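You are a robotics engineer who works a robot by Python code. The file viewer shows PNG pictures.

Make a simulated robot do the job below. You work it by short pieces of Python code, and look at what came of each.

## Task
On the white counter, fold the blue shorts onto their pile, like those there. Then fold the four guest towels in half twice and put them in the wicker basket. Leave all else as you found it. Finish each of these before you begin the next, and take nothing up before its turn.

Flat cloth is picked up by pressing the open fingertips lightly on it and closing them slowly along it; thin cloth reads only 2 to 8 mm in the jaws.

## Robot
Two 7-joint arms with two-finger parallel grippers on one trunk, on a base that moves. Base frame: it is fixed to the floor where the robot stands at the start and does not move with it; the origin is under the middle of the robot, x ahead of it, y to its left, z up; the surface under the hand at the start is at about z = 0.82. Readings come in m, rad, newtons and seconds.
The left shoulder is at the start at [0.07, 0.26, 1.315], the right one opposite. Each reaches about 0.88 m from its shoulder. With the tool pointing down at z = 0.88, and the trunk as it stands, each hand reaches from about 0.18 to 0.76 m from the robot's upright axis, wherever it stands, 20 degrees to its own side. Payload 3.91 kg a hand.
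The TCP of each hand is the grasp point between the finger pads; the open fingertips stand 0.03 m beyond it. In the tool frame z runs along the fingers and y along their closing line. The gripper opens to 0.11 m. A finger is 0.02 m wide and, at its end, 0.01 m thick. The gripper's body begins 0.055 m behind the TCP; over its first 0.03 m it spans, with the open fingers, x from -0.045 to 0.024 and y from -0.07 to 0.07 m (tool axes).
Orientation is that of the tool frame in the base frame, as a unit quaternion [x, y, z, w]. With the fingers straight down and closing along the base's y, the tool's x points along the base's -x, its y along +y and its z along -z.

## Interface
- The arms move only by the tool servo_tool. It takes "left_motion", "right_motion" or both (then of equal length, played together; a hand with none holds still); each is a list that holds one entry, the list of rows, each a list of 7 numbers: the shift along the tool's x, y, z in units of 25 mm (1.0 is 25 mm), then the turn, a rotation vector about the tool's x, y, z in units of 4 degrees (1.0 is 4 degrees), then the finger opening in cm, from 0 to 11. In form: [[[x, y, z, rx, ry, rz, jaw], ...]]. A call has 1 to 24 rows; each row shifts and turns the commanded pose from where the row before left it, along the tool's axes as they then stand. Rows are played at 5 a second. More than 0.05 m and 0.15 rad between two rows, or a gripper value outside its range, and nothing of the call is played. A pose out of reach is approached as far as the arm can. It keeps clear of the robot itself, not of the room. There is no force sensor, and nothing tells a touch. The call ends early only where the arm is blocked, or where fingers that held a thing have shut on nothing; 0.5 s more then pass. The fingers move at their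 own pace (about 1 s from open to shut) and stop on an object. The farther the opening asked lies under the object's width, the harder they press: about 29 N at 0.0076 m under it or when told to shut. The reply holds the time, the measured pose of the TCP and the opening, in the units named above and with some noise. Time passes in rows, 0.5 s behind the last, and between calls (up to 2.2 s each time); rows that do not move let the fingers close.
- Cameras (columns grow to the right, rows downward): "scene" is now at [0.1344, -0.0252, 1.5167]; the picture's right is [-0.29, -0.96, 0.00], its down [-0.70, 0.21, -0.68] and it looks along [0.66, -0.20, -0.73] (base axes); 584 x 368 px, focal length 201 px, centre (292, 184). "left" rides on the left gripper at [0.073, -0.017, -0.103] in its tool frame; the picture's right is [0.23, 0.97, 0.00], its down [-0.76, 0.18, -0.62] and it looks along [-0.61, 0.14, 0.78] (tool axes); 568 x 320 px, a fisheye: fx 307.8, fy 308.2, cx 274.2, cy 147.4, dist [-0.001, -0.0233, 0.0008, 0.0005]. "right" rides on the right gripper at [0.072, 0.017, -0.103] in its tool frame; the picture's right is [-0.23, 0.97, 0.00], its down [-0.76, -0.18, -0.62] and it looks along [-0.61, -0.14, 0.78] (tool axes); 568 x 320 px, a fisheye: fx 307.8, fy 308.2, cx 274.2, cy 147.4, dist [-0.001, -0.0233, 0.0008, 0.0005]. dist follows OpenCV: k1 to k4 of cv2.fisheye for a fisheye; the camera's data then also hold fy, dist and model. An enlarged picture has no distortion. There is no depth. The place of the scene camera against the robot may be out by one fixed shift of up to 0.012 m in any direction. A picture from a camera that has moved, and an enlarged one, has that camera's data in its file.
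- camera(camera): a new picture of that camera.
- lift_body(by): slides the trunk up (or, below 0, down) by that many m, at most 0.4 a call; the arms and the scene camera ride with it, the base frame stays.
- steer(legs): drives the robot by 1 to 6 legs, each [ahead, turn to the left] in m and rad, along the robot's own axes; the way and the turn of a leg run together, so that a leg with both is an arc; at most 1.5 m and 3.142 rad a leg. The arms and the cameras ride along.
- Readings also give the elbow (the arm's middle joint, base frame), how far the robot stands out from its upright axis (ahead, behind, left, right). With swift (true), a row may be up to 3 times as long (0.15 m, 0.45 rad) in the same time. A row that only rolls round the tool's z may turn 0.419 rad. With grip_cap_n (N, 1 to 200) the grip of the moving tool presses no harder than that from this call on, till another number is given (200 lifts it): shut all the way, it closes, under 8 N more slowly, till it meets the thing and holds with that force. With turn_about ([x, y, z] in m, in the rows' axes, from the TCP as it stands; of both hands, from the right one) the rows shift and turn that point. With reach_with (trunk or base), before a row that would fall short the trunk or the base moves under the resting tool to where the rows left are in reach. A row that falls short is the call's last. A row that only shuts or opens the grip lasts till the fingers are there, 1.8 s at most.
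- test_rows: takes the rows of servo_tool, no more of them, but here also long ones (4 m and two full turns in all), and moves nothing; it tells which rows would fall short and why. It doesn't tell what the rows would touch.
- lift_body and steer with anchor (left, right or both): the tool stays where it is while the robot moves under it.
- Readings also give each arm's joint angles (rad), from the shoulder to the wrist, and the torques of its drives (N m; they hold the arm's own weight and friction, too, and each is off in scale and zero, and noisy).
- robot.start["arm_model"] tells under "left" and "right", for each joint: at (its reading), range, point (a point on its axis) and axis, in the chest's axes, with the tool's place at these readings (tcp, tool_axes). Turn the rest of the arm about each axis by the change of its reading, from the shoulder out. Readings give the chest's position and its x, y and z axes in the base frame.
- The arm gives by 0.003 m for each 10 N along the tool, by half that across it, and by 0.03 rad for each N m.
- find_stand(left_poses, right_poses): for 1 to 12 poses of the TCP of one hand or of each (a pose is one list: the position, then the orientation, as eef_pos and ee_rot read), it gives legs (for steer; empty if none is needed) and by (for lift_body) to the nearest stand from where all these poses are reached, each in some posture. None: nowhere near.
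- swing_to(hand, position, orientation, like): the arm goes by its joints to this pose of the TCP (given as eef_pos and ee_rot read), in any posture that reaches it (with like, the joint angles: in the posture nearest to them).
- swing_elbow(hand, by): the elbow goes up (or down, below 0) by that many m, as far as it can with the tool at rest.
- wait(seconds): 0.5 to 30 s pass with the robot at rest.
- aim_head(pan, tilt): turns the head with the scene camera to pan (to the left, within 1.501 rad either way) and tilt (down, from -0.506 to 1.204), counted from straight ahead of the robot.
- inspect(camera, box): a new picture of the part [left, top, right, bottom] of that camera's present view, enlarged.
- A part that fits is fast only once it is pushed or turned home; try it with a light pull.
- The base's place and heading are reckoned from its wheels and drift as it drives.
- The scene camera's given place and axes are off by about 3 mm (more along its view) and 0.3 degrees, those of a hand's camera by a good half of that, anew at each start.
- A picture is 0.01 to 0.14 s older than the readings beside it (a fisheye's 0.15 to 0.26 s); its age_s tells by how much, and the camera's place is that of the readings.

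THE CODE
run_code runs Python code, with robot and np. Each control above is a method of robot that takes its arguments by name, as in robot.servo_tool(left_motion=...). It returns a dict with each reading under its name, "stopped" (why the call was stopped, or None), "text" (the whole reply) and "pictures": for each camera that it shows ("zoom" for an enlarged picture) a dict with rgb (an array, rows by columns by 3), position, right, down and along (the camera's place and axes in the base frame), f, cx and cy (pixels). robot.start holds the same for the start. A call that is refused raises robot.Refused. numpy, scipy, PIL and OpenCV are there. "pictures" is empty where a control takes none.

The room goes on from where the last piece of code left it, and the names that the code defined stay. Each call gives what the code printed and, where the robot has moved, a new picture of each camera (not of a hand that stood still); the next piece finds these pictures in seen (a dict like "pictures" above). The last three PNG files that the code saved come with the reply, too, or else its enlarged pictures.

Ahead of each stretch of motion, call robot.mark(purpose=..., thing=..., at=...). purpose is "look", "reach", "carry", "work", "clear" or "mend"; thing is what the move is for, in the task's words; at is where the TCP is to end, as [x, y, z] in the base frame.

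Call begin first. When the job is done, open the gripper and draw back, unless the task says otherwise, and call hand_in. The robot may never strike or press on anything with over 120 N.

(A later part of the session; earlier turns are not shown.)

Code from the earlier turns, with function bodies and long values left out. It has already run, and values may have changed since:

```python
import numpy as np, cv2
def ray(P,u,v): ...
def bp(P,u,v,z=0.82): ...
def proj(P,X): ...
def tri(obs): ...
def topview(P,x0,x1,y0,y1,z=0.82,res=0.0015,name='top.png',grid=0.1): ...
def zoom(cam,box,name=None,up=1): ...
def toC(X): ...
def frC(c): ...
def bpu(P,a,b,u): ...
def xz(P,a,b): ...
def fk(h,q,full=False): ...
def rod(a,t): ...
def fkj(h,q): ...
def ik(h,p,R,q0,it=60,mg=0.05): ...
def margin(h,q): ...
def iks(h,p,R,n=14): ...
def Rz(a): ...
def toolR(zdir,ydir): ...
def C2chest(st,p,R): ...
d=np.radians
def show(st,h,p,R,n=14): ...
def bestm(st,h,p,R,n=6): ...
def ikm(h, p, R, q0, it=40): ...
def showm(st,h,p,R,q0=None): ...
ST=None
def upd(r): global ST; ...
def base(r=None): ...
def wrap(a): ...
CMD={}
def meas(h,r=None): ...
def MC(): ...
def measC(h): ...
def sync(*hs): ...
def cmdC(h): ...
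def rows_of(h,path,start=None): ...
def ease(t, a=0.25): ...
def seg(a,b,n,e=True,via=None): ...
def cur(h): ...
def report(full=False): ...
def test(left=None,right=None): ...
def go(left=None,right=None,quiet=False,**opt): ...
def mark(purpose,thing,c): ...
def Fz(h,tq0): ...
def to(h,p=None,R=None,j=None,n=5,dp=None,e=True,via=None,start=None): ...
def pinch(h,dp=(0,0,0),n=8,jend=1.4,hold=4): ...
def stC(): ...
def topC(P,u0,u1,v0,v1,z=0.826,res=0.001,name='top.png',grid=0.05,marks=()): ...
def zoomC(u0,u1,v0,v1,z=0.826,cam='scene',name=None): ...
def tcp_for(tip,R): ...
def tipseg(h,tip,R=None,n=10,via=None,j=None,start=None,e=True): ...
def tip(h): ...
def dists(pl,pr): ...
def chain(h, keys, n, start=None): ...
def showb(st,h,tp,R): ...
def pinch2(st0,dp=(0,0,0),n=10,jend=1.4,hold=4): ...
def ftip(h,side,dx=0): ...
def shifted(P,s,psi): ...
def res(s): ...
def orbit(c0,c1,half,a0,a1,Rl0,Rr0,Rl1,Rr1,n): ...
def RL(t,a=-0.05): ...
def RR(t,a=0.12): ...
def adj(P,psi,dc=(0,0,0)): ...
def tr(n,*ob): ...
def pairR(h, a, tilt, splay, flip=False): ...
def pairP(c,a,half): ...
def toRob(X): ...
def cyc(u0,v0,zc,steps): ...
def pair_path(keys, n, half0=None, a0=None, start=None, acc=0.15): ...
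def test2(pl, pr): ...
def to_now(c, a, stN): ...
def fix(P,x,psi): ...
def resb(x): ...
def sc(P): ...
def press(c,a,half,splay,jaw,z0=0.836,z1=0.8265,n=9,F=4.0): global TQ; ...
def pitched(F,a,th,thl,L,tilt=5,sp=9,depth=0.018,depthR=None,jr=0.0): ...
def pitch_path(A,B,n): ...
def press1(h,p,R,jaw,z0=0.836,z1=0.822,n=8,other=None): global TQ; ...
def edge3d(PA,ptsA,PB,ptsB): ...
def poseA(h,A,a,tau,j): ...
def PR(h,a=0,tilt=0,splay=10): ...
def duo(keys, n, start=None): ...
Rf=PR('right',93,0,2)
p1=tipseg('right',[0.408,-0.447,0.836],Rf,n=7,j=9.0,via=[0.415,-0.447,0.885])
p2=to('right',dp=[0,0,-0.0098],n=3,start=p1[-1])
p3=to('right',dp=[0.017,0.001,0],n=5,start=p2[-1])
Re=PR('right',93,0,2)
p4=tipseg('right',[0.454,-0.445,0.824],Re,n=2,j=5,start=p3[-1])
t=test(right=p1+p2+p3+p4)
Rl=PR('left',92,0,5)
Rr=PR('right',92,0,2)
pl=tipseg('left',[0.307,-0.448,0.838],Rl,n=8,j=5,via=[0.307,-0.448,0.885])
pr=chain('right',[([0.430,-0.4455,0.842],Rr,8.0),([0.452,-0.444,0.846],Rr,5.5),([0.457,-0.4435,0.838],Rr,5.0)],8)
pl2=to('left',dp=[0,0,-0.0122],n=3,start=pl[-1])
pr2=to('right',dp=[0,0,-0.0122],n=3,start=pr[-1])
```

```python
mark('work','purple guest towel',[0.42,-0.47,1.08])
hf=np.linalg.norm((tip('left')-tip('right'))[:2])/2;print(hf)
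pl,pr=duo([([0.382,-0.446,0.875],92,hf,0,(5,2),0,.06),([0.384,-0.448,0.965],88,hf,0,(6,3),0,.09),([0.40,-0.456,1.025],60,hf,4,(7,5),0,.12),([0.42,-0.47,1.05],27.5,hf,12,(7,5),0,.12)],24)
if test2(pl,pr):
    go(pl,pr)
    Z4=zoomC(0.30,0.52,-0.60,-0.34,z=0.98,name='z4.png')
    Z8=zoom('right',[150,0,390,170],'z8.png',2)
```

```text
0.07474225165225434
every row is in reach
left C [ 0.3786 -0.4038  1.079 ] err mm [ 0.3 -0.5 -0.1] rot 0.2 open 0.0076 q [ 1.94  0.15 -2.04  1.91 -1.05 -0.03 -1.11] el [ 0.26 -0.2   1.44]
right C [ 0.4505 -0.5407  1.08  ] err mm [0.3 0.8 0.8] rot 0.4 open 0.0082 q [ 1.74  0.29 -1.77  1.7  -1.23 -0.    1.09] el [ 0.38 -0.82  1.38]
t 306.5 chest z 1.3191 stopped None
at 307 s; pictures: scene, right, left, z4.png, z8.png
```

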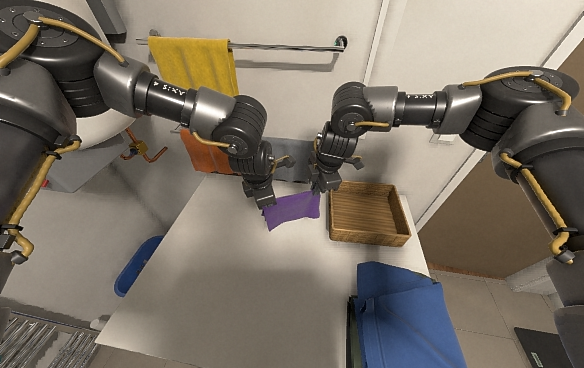

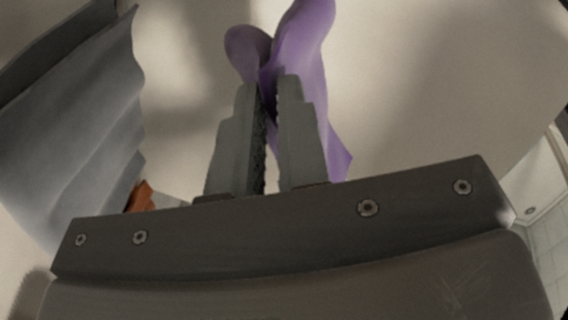

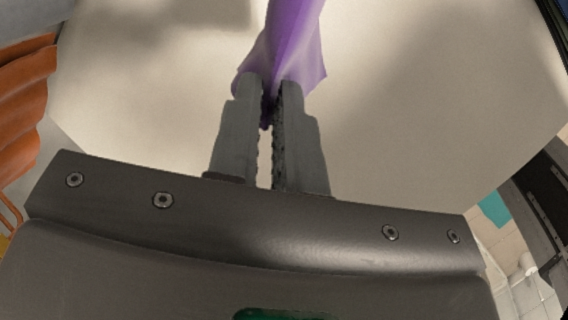

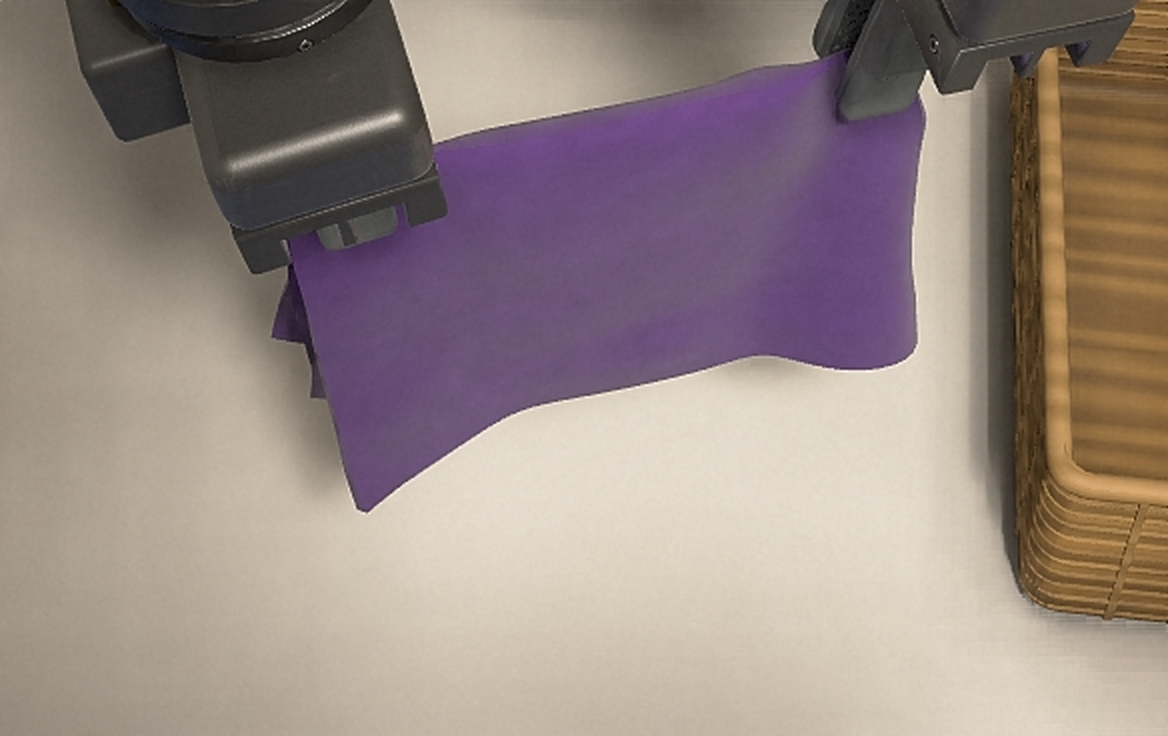

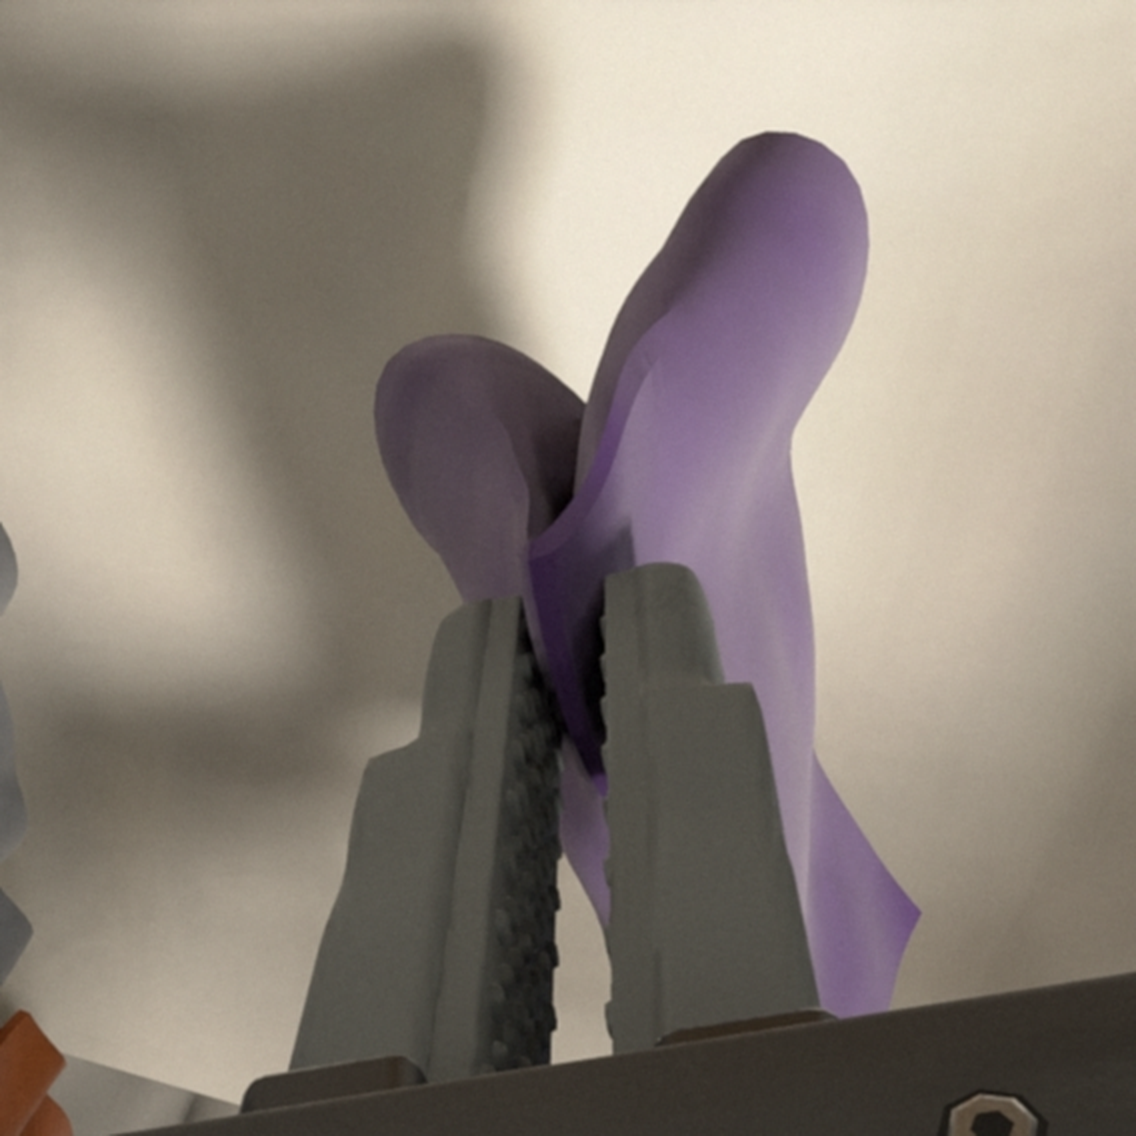

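```python
st=stC();print(st,np.degrees(st[2]))
qL=np.array(ST['left_joint angles']);qR=np.array(ST['right_joint angles'])
for psi in (-10,-13,-16):
  for zc in (1.319,):
    s2=(st[0],st[1],d(psi),zc);print('psi',psi)
    for c,tl in (([0.635,-0.725,0.95],32),([0.59,-0.728,0.90],32),([0.548,-0.731,0.845],25),([0.47,-0.737,0.86],5)):
        P2=pairP(c,4.5,0.075)
        print('  ',c,[showm(s2,h,P2[i]-0.03*PR(h,4.5,tl,6)[:,2],PR(h,4.5,tl,6),(qL,qR)[i]) for i,h in enumerate(('left','right'))])
Z4s=sc(Z4);tr('near corner',(Z4s,365,510),(Z8,920,912));print(tip('left'),tip('right'))
Zb=zoomC(0.40,0.72,-0.90,-0.56,z=0.86,name='zb.png')
```

```text
(np.float64(-0.11195754546588359), np.float64(-0.5565881403814267), np.float64(0.17217108911797493), np.float64(1.3191)) 9.86467676063074
psi -10
   [0.635, -0.725, 0.95] ['m0.34 [ 1.41 -0.06 -1.71  0.79 -1.   -0.46 -2.15] el[ 0.44  0.21 -0.06]', 'm0.57 [ 1.36  0.17 -1.55  0.75 -0.84 -0.18  0.2 ] el[ 0.44 -0.29 -0.08]']
   [0.59, -0.728, 0.9] ['m0.38 [ 1.32 -0.03 -1.71  0.96 -0.98 -0.6  -2.06] el[ 0.43  0.22 -0.1 ]', 'm0.66 [ 1.21  0.29 -1.44  1.   -0.8  -0.37  0.18] el[ 0.42 -0.34 -0.13]']
   [0.548, -0.731, 0.845] ['m0.36 [ 1.24 -0.05 -1.72  0.92 -0.97 -0.54 -2.06] el[ 0.42  0.21 -0.13]', 'm0.62 [ 1.17  0.29 -1.5   0.99 -0.84 -0.33  0.23] el[ 0.41 -0.34 -0.14]']
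   [0.47, -0.737, 0.86] ['m0.32 [ 1.4  -0.08 -1.96  1.04 -1.05 -0.03 -1.73] el[ 0.44  0.2  -0.07]', 'm0.47 [ 1.42  0.24 -1.96  1.08 -1.    0.1   0.64] el[ 0.44 -0.32 -0.07]']
psi -13
   [0.635, -0.725, 0.95] ['m0.43 [ 1.43  0.03 -1.74  0.91 -1.02 -0.48 -2.06] el[ 0.44  0.24 -0.06]', 'm0.44 [ 1.39  0.04 -1.67  0.61 -0.8  -0.05  0.21] el[ 0.44 -0.25 -0.07]']
   [0.59, -0.728, 0.9] ['m0.46 [ 1.32  0.06 -1.71  1.05 -1.01 -0.64 -2.  ] el[ 0.44  0.25 -0.1 ]', 'm0.60 [ 1.22  0.2  -1.42  0.89 -0.8  -0.34  0.11] el[ 0.43 -0.3  -0.13]']
   [0.548, -0.731, 0.845] ['m0.44 [ 1.24  0.04 -1.71  1.01 -1.   -0.58 -2.  ] el[ 0.43  0.24 -0.13]', 'm0.59 [ 1.17  0.19 -1.49  0.88 -0.85 -0.3   0.16] el[ 0.42 -0.3  -0.14]']
   [0.47, -0.737, 0.86] ['m0.40 [ 1.42  0.   -1.98  1.14 -1.03 -0.05 -1.67] el[ 0.44  0.23 -0.07]', 'm0.45 [ 1.41  0.14 -1.96  0.97 -1.01  0.13  0.59] el[ 0.44 -0.29 -0.07]']
psi -16
   [0.635, -0.725, 0.95] ['m0.44 [ 1.46  0.11 -1.8   1.02 -1.02 -0.47 -1.95] el[ 0.45  0.27 -0.05]', 'm0.29 [ 1.44 -0.11 -2.01  0.47 -0.67  0.21  0.42] el[ 0.44 -0.19 -0.06]']
   [0.59, -0.728, 0.9] ['m0.44 [ 1.34  0.13 -1.75  1.13 -1.03 -0.64 -1.91] el[ 0.44  0.28 -0.09]', 'm0.49 [ 1.22  0.09 -1.39  0.77 -0.8  -0.32  0.03] el[ 0.43 -0.27 -0.13]']
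   [0.548, -0.731, 0.845] ['m0.46 [ 1.26  0.11 -1.75  1.1  -1.01 -0.58 -1.91] el[ 0.43  0.27 -0.12]', 'm0.49 [ 1.17  0.09 -1.47  0.75 -0.84 -0.27  0.08] el[ 0.42 -0.26 -0.14]']
   [0.47, -0.737, 0.86] ['m0.44 [ 1.43  0.08 -1.98  1.23 -1.02 -0.08 -1.62] el[ 0.44  0.26 -0.07]', 'm0.44 [ 1.41  0.04 -1.98  0.85 -1.01  0.19  0.54] el[ 0.44 -0.25 -0.07]']
near corner [ 0.3551 -0.4075  0.9421] [(-0.9, -1.3), (1.5, -1.2)]
[ 0.3857 -0.4041  1.0499] [ 0.4547 -0.5355  1.0508]
at 307 s; pictures: zb.png
```

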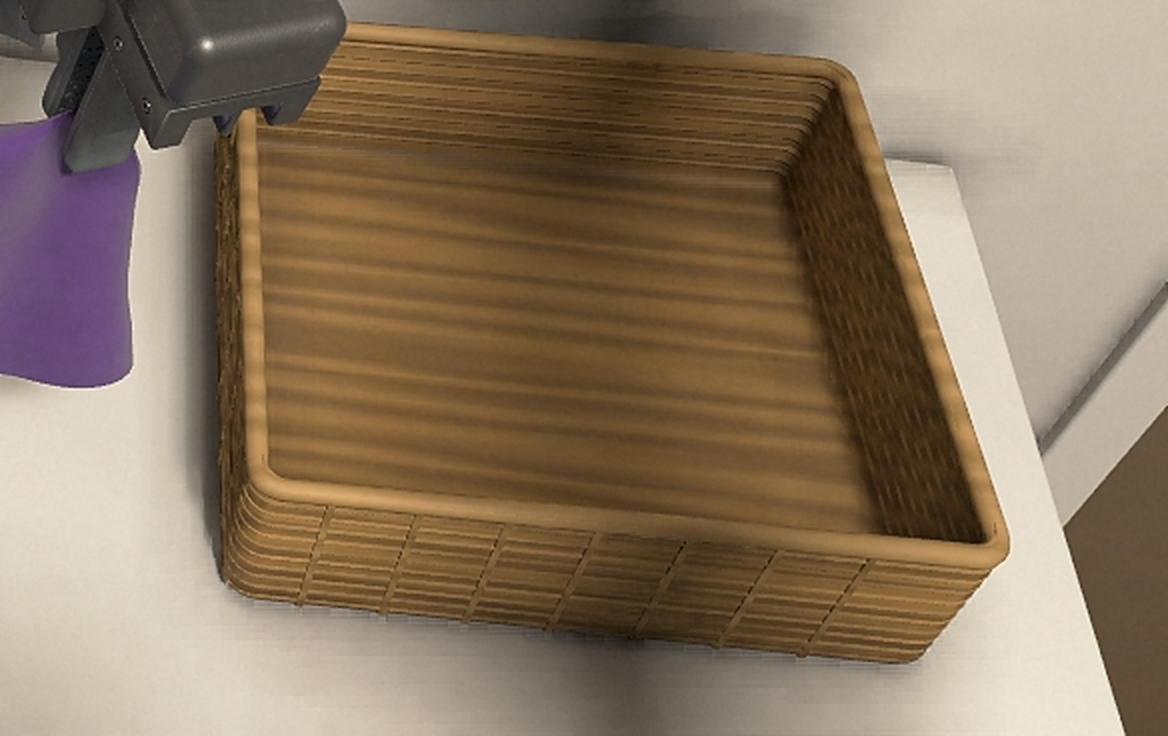

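```python
Zbs=sc(Zb)
for n,(a,b),z in [('FLin',(272,472),0.895),('FRin',(992,542),0.895),('BRin',(836,78),0.895),('Bin',(400,45),0.895),('Lin',(258,150),0.895),('floorBR',(783,180),0.825),('floorB',(400,155),0.825),('floorR',(885,535),0.825),('outFR bottom',(915,663),0.82),('outFL bottom',(232,592),0.82)]:
    print(n,toC(bp(Zbs,a/2,b/2,z)))
mark('carry','purple guest towel',[0.42,-0.68,1.08])
r=upd(robot.steer(legs=[[0,float(d(-11.8)-stC()[2])]]));print(r['text'][:200]);sync();print(stC(),np.degrees(stC()[2]));report()
Zb=zoomC(0.38,0.72,-0.92,-0.54,z=0.86,name='zb.png')
```

```text
FLin [ 0.435  -0.6234  0.895 ]
FRin [ 0.4487 -0.8837  0.895 ]
BRin [ 0.6818 -0.8693  0.895 ]
Bin [ 0.6704 -0.6766  0.895 ]
Lin [ 0.5957 -0.6142  0.895 ]
floorBR [ 0.681  -0.8697  0.825 ]
floorB [ 0.6669 -0.6904  0.825 ]
floorR [ 0.4916 -0.8802  0.825 ]
outFR bottom [ 0.4384 -0.8832  0.82  ]
outFL bottom [ 0.4251 -0.6192  0.82  ]
time_s: 308.9
left_eef_pos: [0.915, -0.3411, 1.0787]
left_ee_rot: [0.848, -0.516, 0.105, -0.058]
left_opening: 0.0074
left_joint angles: [1.937, 0.154, -2.04, 1.911, -1.052, -0.028, -1.121]
left_joint
(np.float64(-0.11137060573920217), np.float64(-0.5546657715933833), np.float64(-0.2129802272361736), np.float64(1.3191)) -12.202868140369974
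left C [ 0.4008 -0.5969  1.0787] err mm [0. 0. 0.] rot 0.0 open 0.0074 q [ 1.94  0.15 -2.04  1.91 -1.05 -0.03 -1.12] el [ 0.37 -0.36  1.44]
right C [ 0.4157 -0.7516  1.0797] err mm [0. 0. 0.] rot 0.0 open 0.0082 q [ 1.74  0.29 -1.77  1.7  -1.23 -0.    1.09] el [ 0.24 -0.98  1.38]
t 308.9 chest z 1.3191 stopped None
at 309 s; pictures: scene, right, left, zb.png
```

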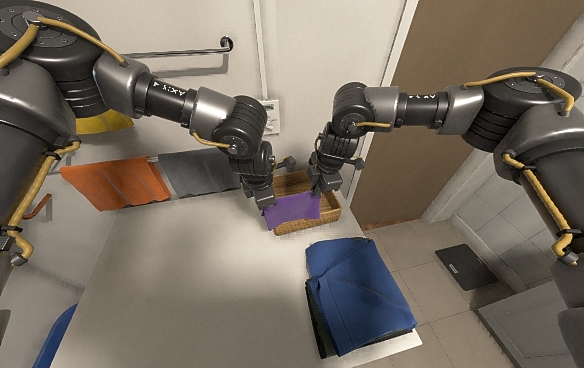

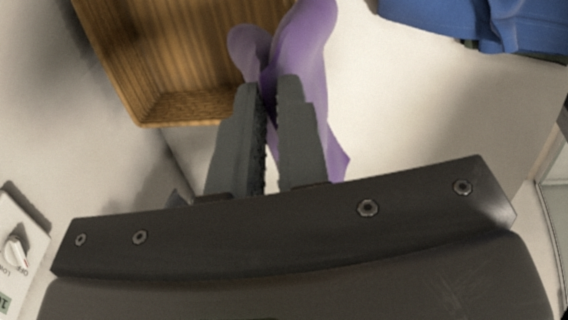

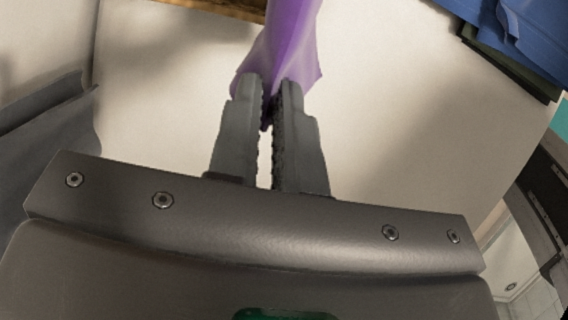

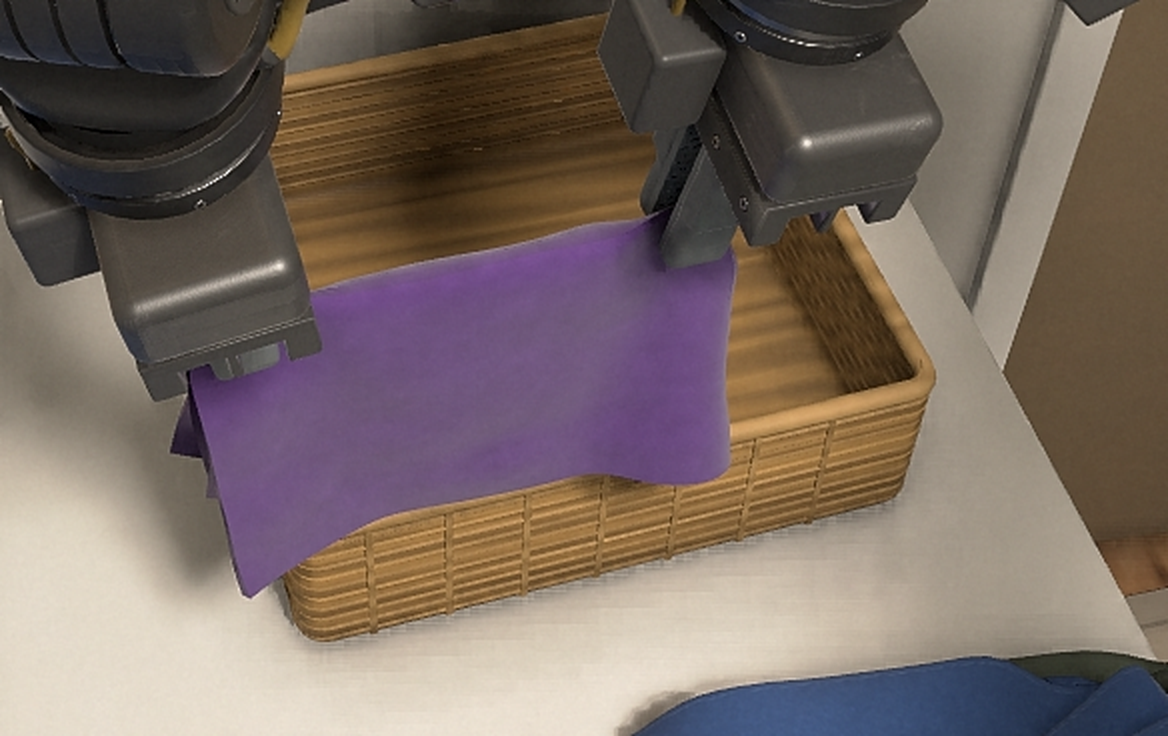

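```python
Zbs=sc(Zb)
for n,(a,b),z in [('FRin',(920,378),0.895),('Fin',(740,422),0.895),('Rin',(830,215),0.895),('Bin1',(290,92),0.895),('Bin2',(600,27),0.895),('floorB',(290,192),0.825),('floorB2',(630,140),0.825),('outFR bottom',(897,497),0.82),('outFL bottom',(303,636),0.82)]:
    print(n,toC(bp(Zbs,a/2,b/2,z)))
Pr=robot.camera(camera='right')['pictures']['right']
topC(Pr,0.36,0.74,-0.92,-0.54,z=0.895,res=0.0005,name='tr.png',grid=0.05);
topC(Zbs,0.36,0.74,-0.92,-0.54,z=0.895,res=0.0005,name='top.png',grid=0.05);
```

```text
FRin [ 0.4463 -0.878   0.895 ]
Fin [ 0.4414 -0.7985  0.895 ]
Rin [ 0.5396 -0.8733  0.895 ]
Bin1 [ 0.6686 -0.6511  0.895 ]
Bin2 [ 0.6808 -0.8064  0.895 ]
floorB [ 0.6696 -0.6469  0.825 ]
floorB2 [ 0.6677 -0.8228  0.825 ]
outFR bottom [ 0.4378 -0.878   0.82  ]
outFL bottom [ 0.4274 -0.6132  0.82  ]
at 310 s; pictures: tr.png, top.png
```

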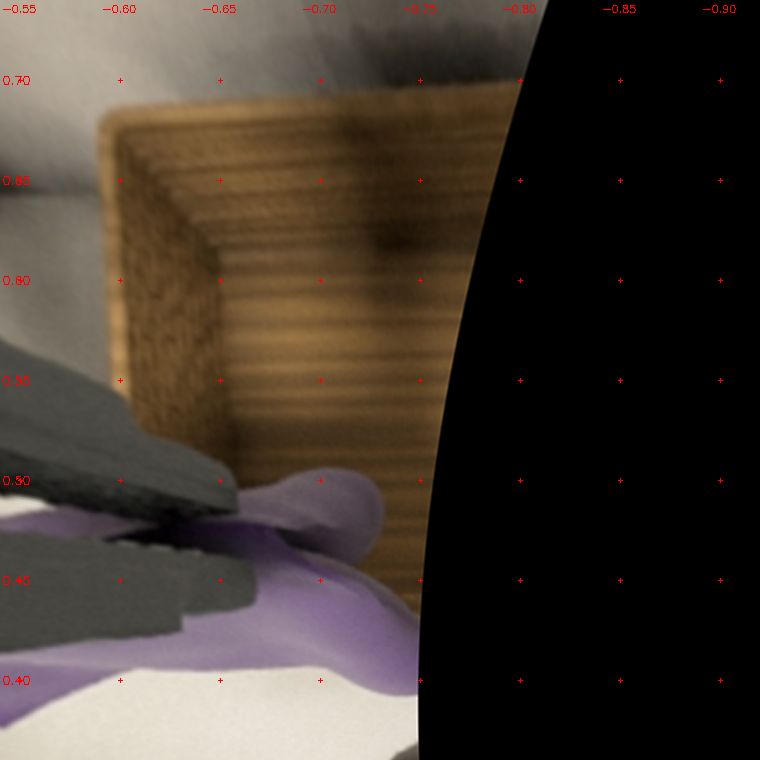

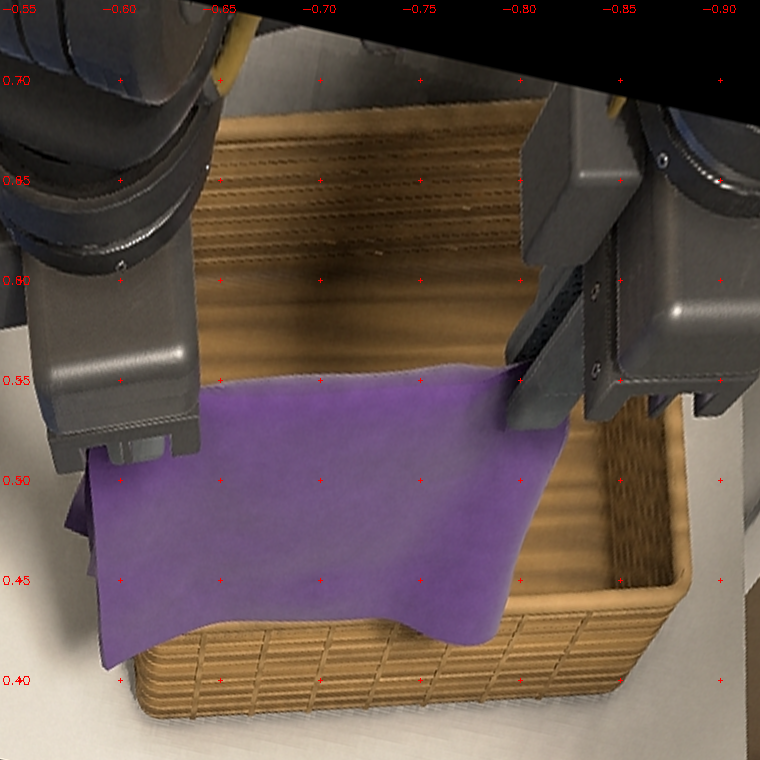

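```python
BK=np.array([0.555,-0.741]);aB=3.7
def bk(du,z,dv=0): return [BK[0]+du*np.cos(d(aB))-dv*np.sin(d(aB)),BK[1]+du*np.sin(d(aB))+dv*np.cos(d(aB)),z]
mark('carry','purple guest towel',bk(0.0,0.875))
pl,pr=duo([(bk(-0.04,1.04,0.012),aB,hf,22,(7,5),0,.11),(bk(0.045,0.99),aB,hf,33,(7,5),0,.10),(bk(0.088,0.94),aB,hf,36,(7,5),0,.08)],16)
pl2,pr2=duo([(bk(0.065,0.90),aB,hf,34,(7,5),0,.046),(bk(0.03,0.865),aB,hf,28,(7,5),0,.05),(bk(0.012,0.849),aB,hf,24,(7,5),0,.025)],11,start=(pl[-1],pr[-1]))
if test2(pl+pl2,pr+pr2):
    go(pl,pr)
    Zb=zoomC(0.48,0.72,-0.90,-0.58,z=0.88,name='zb.png')
    Z8=zoom('right',[130,0,410,190],'z8.png',2)
```

```text
every row is in reach
left C [ 0.6193 -0.6601  0.9647] err mm [-1.  -1.9  0.6] rot 0.2 open 0.007 q [ 1.53 -0.09 -2.17  0.91 -0.81 -0.27 -1.81] el [ 0.36 -0.45  1.29]
right C [ 0.6295 -0.8143  0.9639] err mm [-0.8 -0.7 -0.3] rot 0.3 open 0.0078 q [ 1.43  0.11 -1.92  0.77 -0.61 -0.03  0.45] el [ 0.26 -0.92  1.26]
t 314.1 chest z 1.3199 stopped None
at 314 s; pictures: scene, right, left, zb.png, z8.png
```

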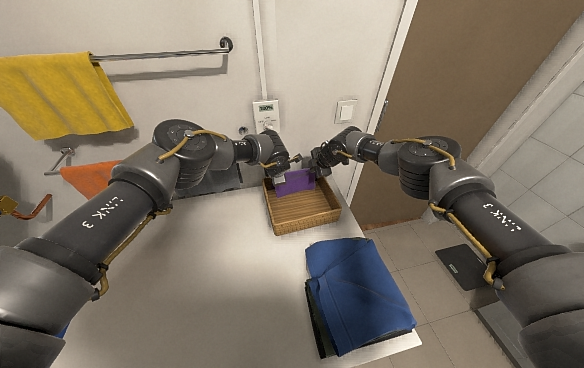

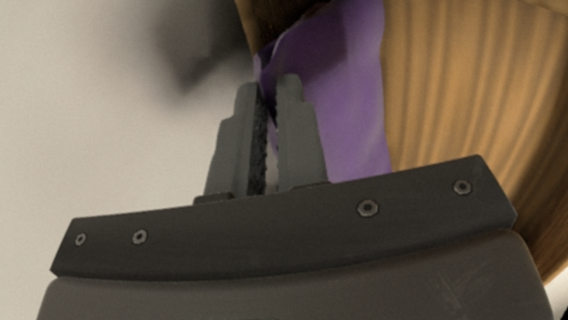

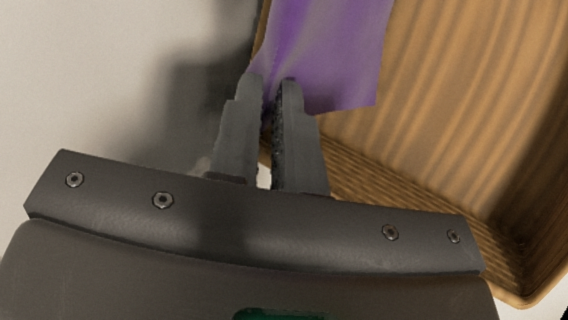

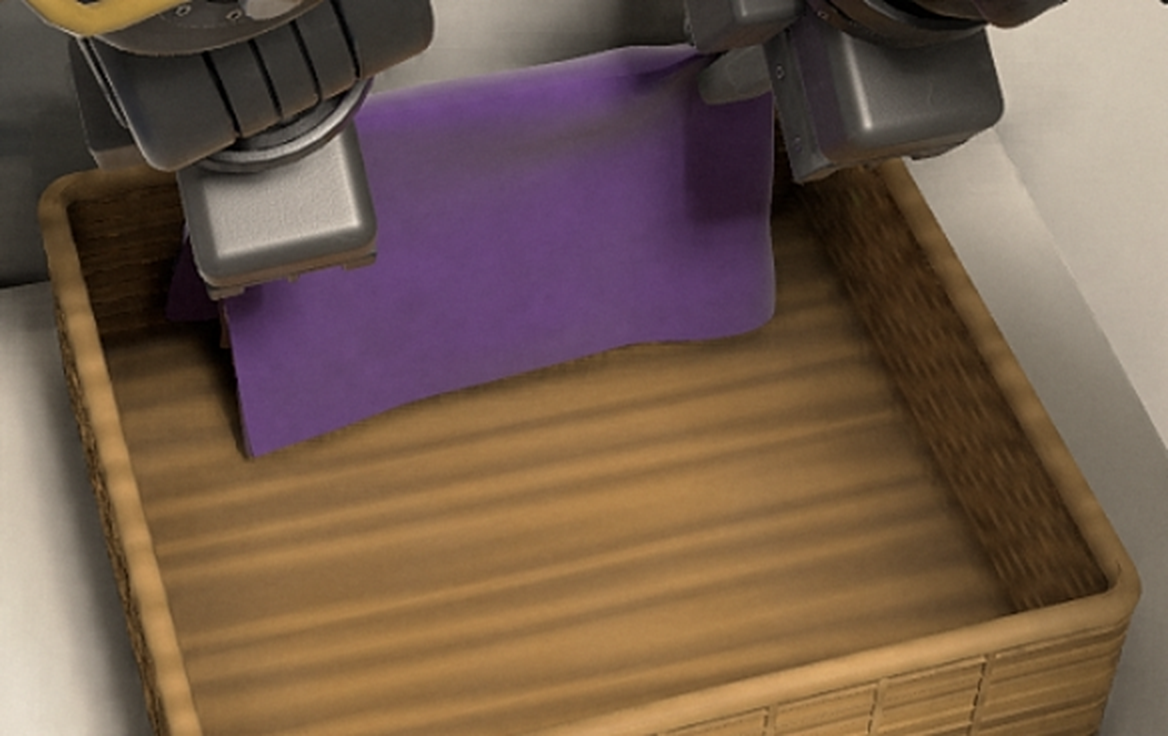

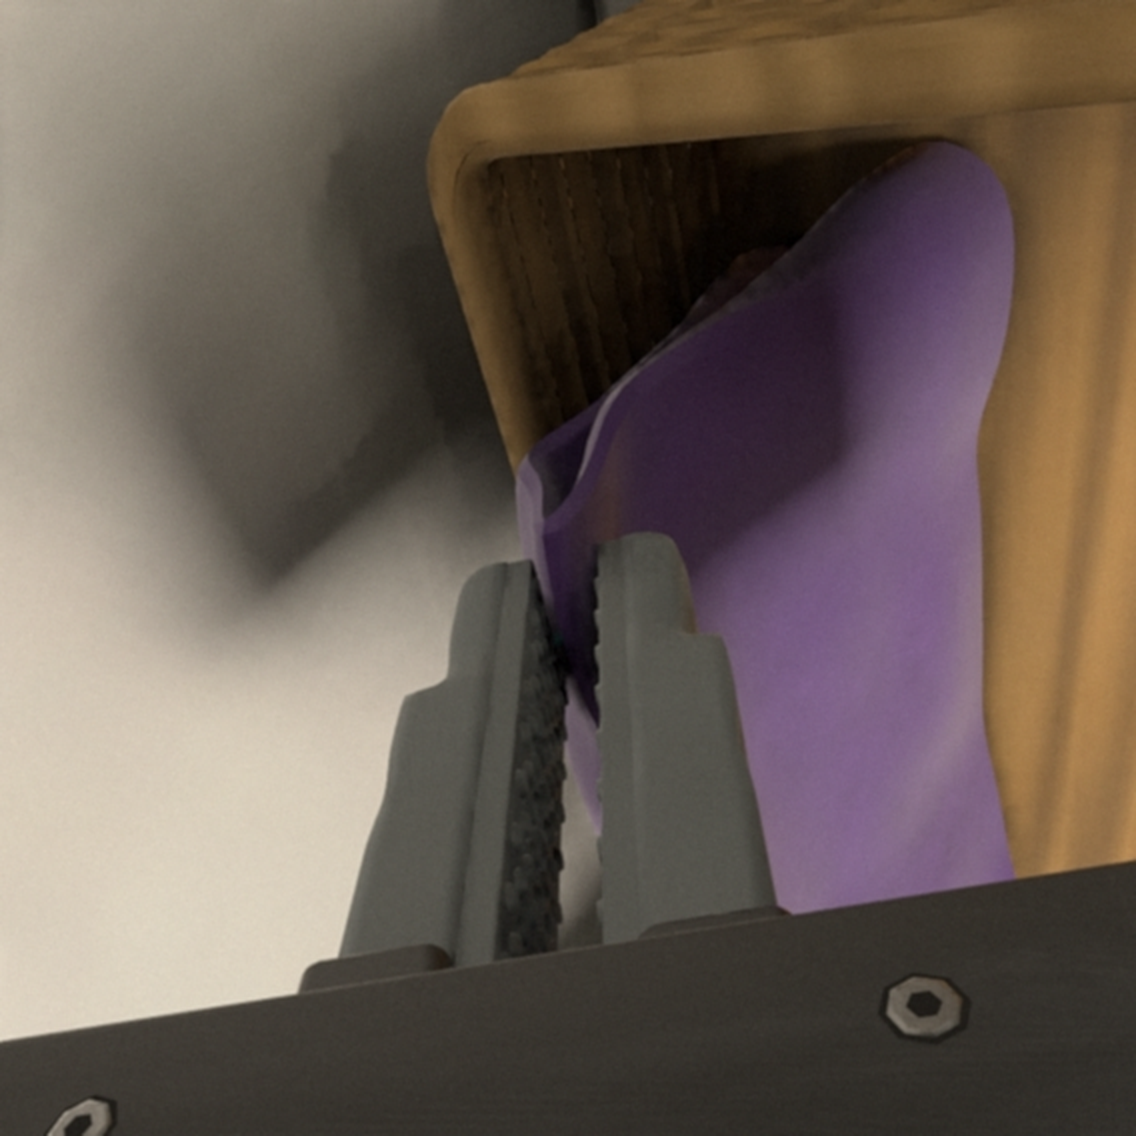

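```python
Zbs=sc(Zb);Pl=robot.camera(camera='left')['pictures']['left']
tr('near corner',(Zbs,252,457),(Pl,2*376,2*105.5))
for n,(a,b) in [('corner',(252,457)),('mid',(480,382)),('right',(740,333)),('farcorner',(167,318))]:
    print(n,[toC(bp(Zbs,a/2,b/2,z)) for z in (0.826,0.836)])
print(tip('left'),tip('right'))
```

```text
near corner [ 0.605  -0.6505  0.8286] [(-4.3, -2.0), (3.3, -2.1)]
corner [array([ 0.6047, -0.6532,  0.826 ]), array([ 0.5965, -0.6523,  0.836 ])]
mid [array([ 0.6202, -0.7334,  0.826 ]), array([ 0.6118, -0.7314,  0.836 ])]
right [array([ 0.6226, -0.825 ,  0.826 ]), array([ 0.6141, -0.8217,  0.836 ])]
farcorner [array([ 0.6719, -0.6353,  0.826 ]), array([ 0.6627, -0.6346,  0.836 ])]
[ 0.6369 -0.6627  0.9406] [ 0.6468 -0.8105  0.9397]
at 314 s; pictures: none, as the robot has not moved
```

```python
S=(7,5)
pl,pr=duo([(bk(0.042,0.936),aB,hf,32,S,0,.046),(bk(0.005,0.905),aB,hf,24,S,0,.048),(bk(-0.028,0.866),aB,hf,15,S,0,.05),(bk(-0.042,0.844),aB,hf,12,S,0,.03)],13)
if test2(pl,pr):
    go(pl,pr)
    Zb=zoomC(0.44,0.70,-0.90,-0.58,z=0.86,name='zb.png')
```

```text
every row is in reach
left C [ 0.5006 -0.6674  0.8744] err mm [-1.3 -1.6  1.3] rot 0.2 open 0.0068 q [ 1.4  -0.08 -2.08  0.98 -0.91 -0.06 -1.75] el [ 0.36 -0.45  1.24]
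right C [ 0.5124 -0.8212  0.8751] err mm [0.5 0.1 1.9] rot 0.7 open 0.0076 q [ 1.36  0.14 -1.92  0.87 -0.9   0.05  0.51] el [ 0.26 -0.93  1.23]
t 317.3 chest z 1.3201 stopped None
at 317 s; pictures: scene, right, left, zb.png
```

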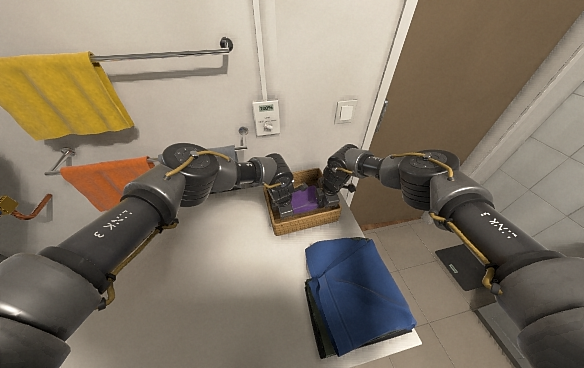

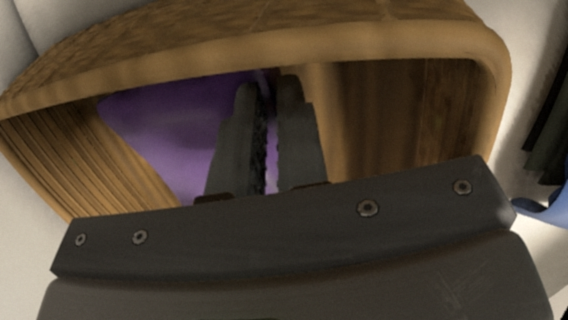

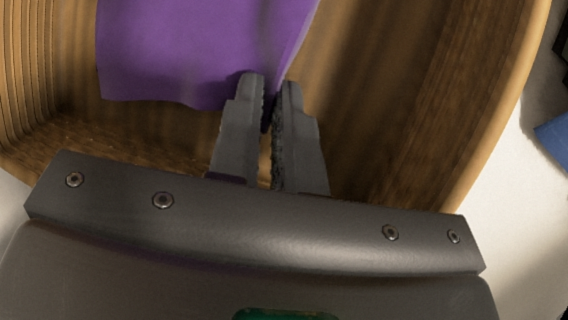

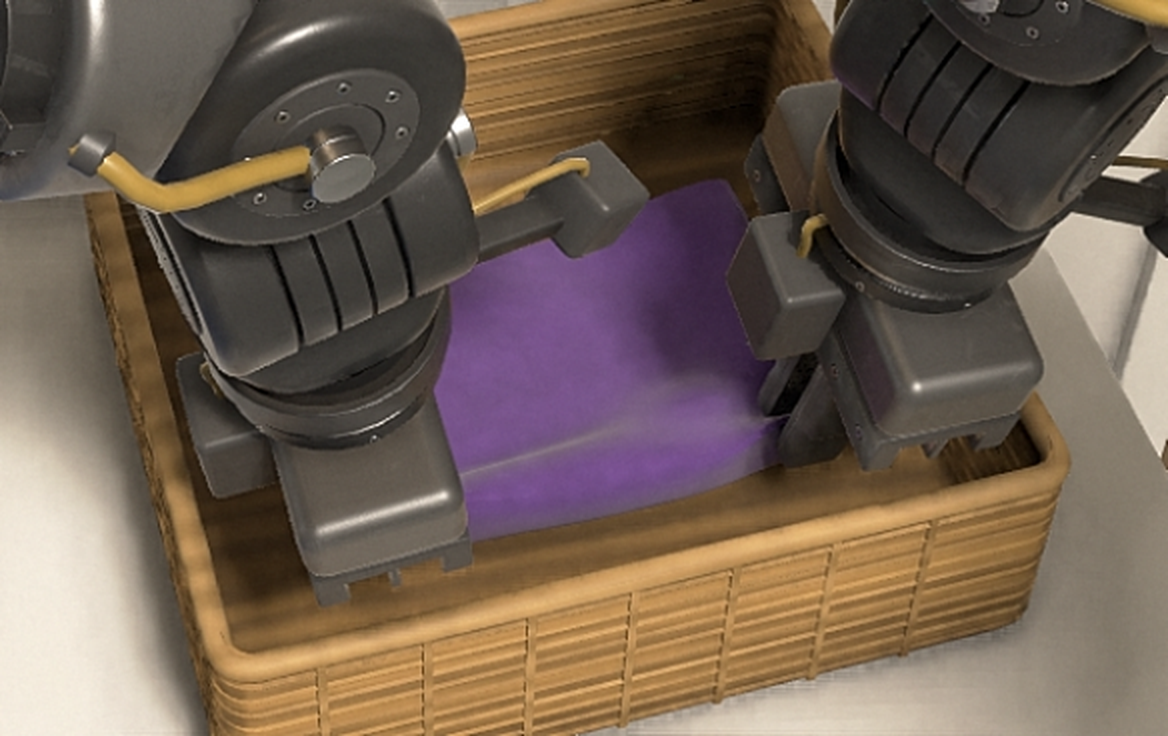

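```python
Zbs=sc(Zb);Pl=robot.camera(camera='left')['pictures']['left']
fl=toC(bp(Pl,102,98,0.84));fr=toC(bp(Zbs,722/2,180/2,0.845));wl=toC(bp(Pl,60,112,0.829));wr=toC(bp(Zbs,760/2,112/2,0.829))
print(fl,fr,wl,wr)
gap=min(wl[0]-fl[0],wr[0]-fr[0]);print('gap',gap)
```

```text
[ 0.6144 -0.6327  0.84  ] [ 0.6296 -0.8316  0.845 ] [ 0.6703 -0.599   0.829 ] [ 0.6757 -0.8626  0.829 ]
gap 0.04611745218439578
at 317 s; pictures: none, as the robot has not moved
```

```python
pl,pr=duo([(bk(-0.02,0.8465),aB,hf,20,S,0,.02),(bk(0.004,0.8465),aB,hf,26,S,0,.025)],7)
go(pl,pr,quiet=True)
mark('clear','purple guest towel',bk(-0.08,1.03))
pl,pr=duo([(bk(0.002,0.849),aB,hf,26,S,2.4,.02)],2);pl=[(p,R,2.4) for p,R,j in pl];pr=[(p,R,2.4) for p,R,j in pr]
a,b=duo([(bk(-0.012,0.868),aB,hf,26,S,2.6,.035),(bk(-0.035,0.92),aB,hf,27,S,3,.057),(bk(-0.13,1.04,0.05),aB+8,0.095,32,(8,8),4.2,.13)],14,start=(pl[-1],pr[-1]))
if test2(pl+a,pr+b):
    go(pl+a,pr+b)
    Zb=zoomC(0.44,0.70,-0.90,-0.58,z=0.86,name='zb.png')
    Z8=zoomC(0.5,0.70,-0.86,-0.6,z=0.85,cam='right',name='z8.png')
```

```text
every row is in reach
left C [ 0.3851 -0.6074  1.0652] err mm [-1.4 -1.8  0. ] rot 0.2 open 0.0409 q [ 1.96 -0.11 -2.14  2.05 -1.23 -0.36 -0.64] el [ 0.34 -0.46  1.44]
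right C [ 0.4265 -0.8011  1.0651] err mm [-0.2 -1.3 -0.1] rot 0.3 open 0.0412 q [ 1.66  0.56 -1.81  1.91 -0.89 -0.34  0.8 ] el [ 0.19 -1.07  1.34]
t 323.8 chest z 1.3194 stopped None
at 324 s; pictures: scene, right, left, zb.png, z8.png
```

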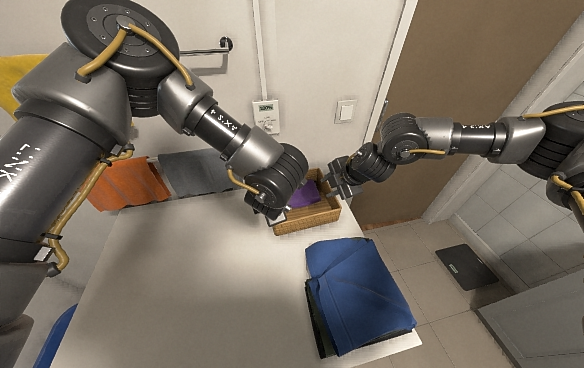

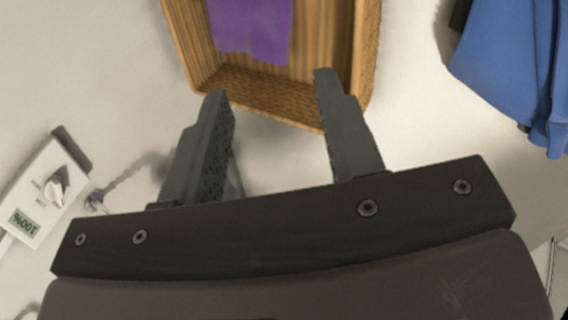

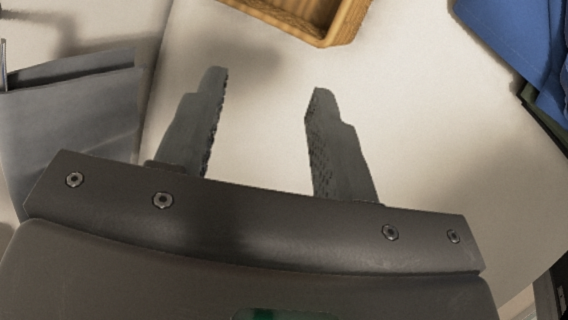

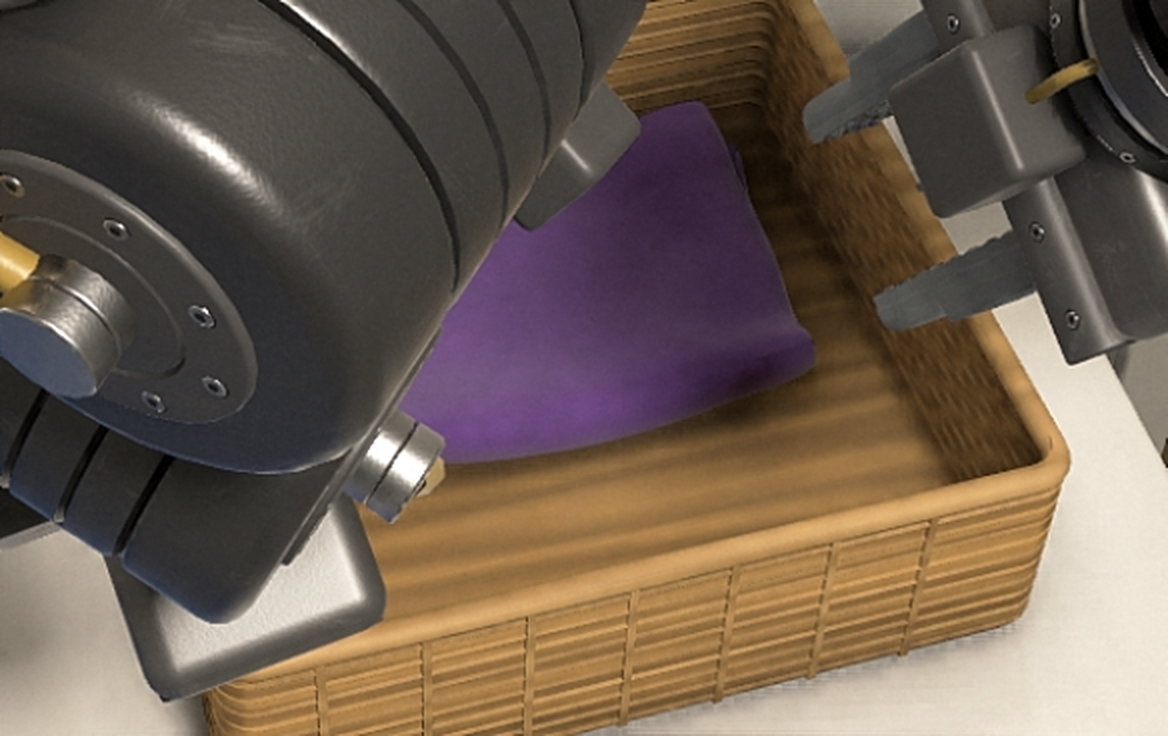

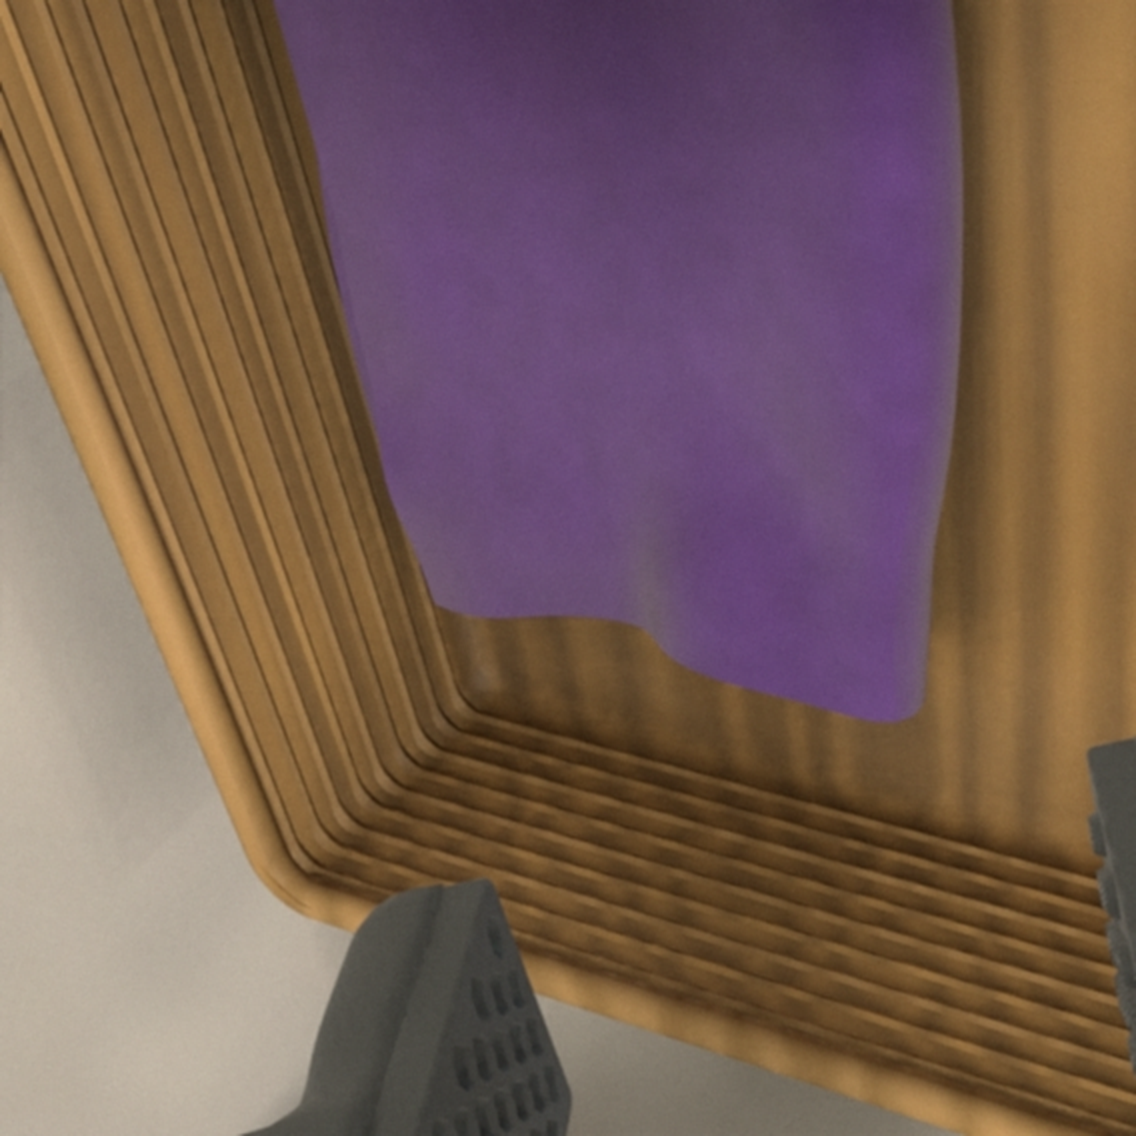

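```python
mark('reach','grey guest towel',[0.586,-0.413,1.144])
r=upd(robot.steer(legs=[[0,float(d(10)-stC()[2])]]));sync();print(stC(),np.degrees(stC()[2]));report()
Zb=zoomC(0.44,0.70,-0.90,-0.58,z=0.86,name='zb.png')
Ps=robot.camera(camera='scene')['pictures']['scene']
uv=proj(Ps,[frC([0.603,v,z]) for v in (-0.27,-0.56) for z in (0.9,1.15)]);print(uv)
Zg=zoom('scene',[int(uv[:,0].min()),int(uv[:,1].min()),int(uv[:,0].max()),int(uv[:,1].max())],'zg.png',2)
```

```text
(np.float64(-0.11189031404878749), np.float64(-0.5582420690185071), np.float64(0.16107290645472927), np.float64(1.3194)) 9.228797733761503
left C [ 0.3695 -0.4236  1.0661] err mm [0. 0. 0.] rot 0.0 open 0.0409 q [ 1.96 -0.1  -2.14  2.05 -1.23 -0.36 -0.64] el [ 0.27 -0.3   1.44]
right C [ 0.4783 -0.5893  1.0652] err mm [0. 0. 0.] rot 0.0 open 0.0412 q [ 1.66  0.57 -1.81  1.91 -0.89 -0.33  0.79] el [ 0.36 -0.92  1.34]
t 325.5 chest z 1.3194 stopped None
[[252.8421 182.8295]
 [242.6185 132.0763]
 [319.7814 190.6209]
 [327.1827 139.4885]]
at 326 s; pictures: scene, right, left, zb.png, zg.png
```

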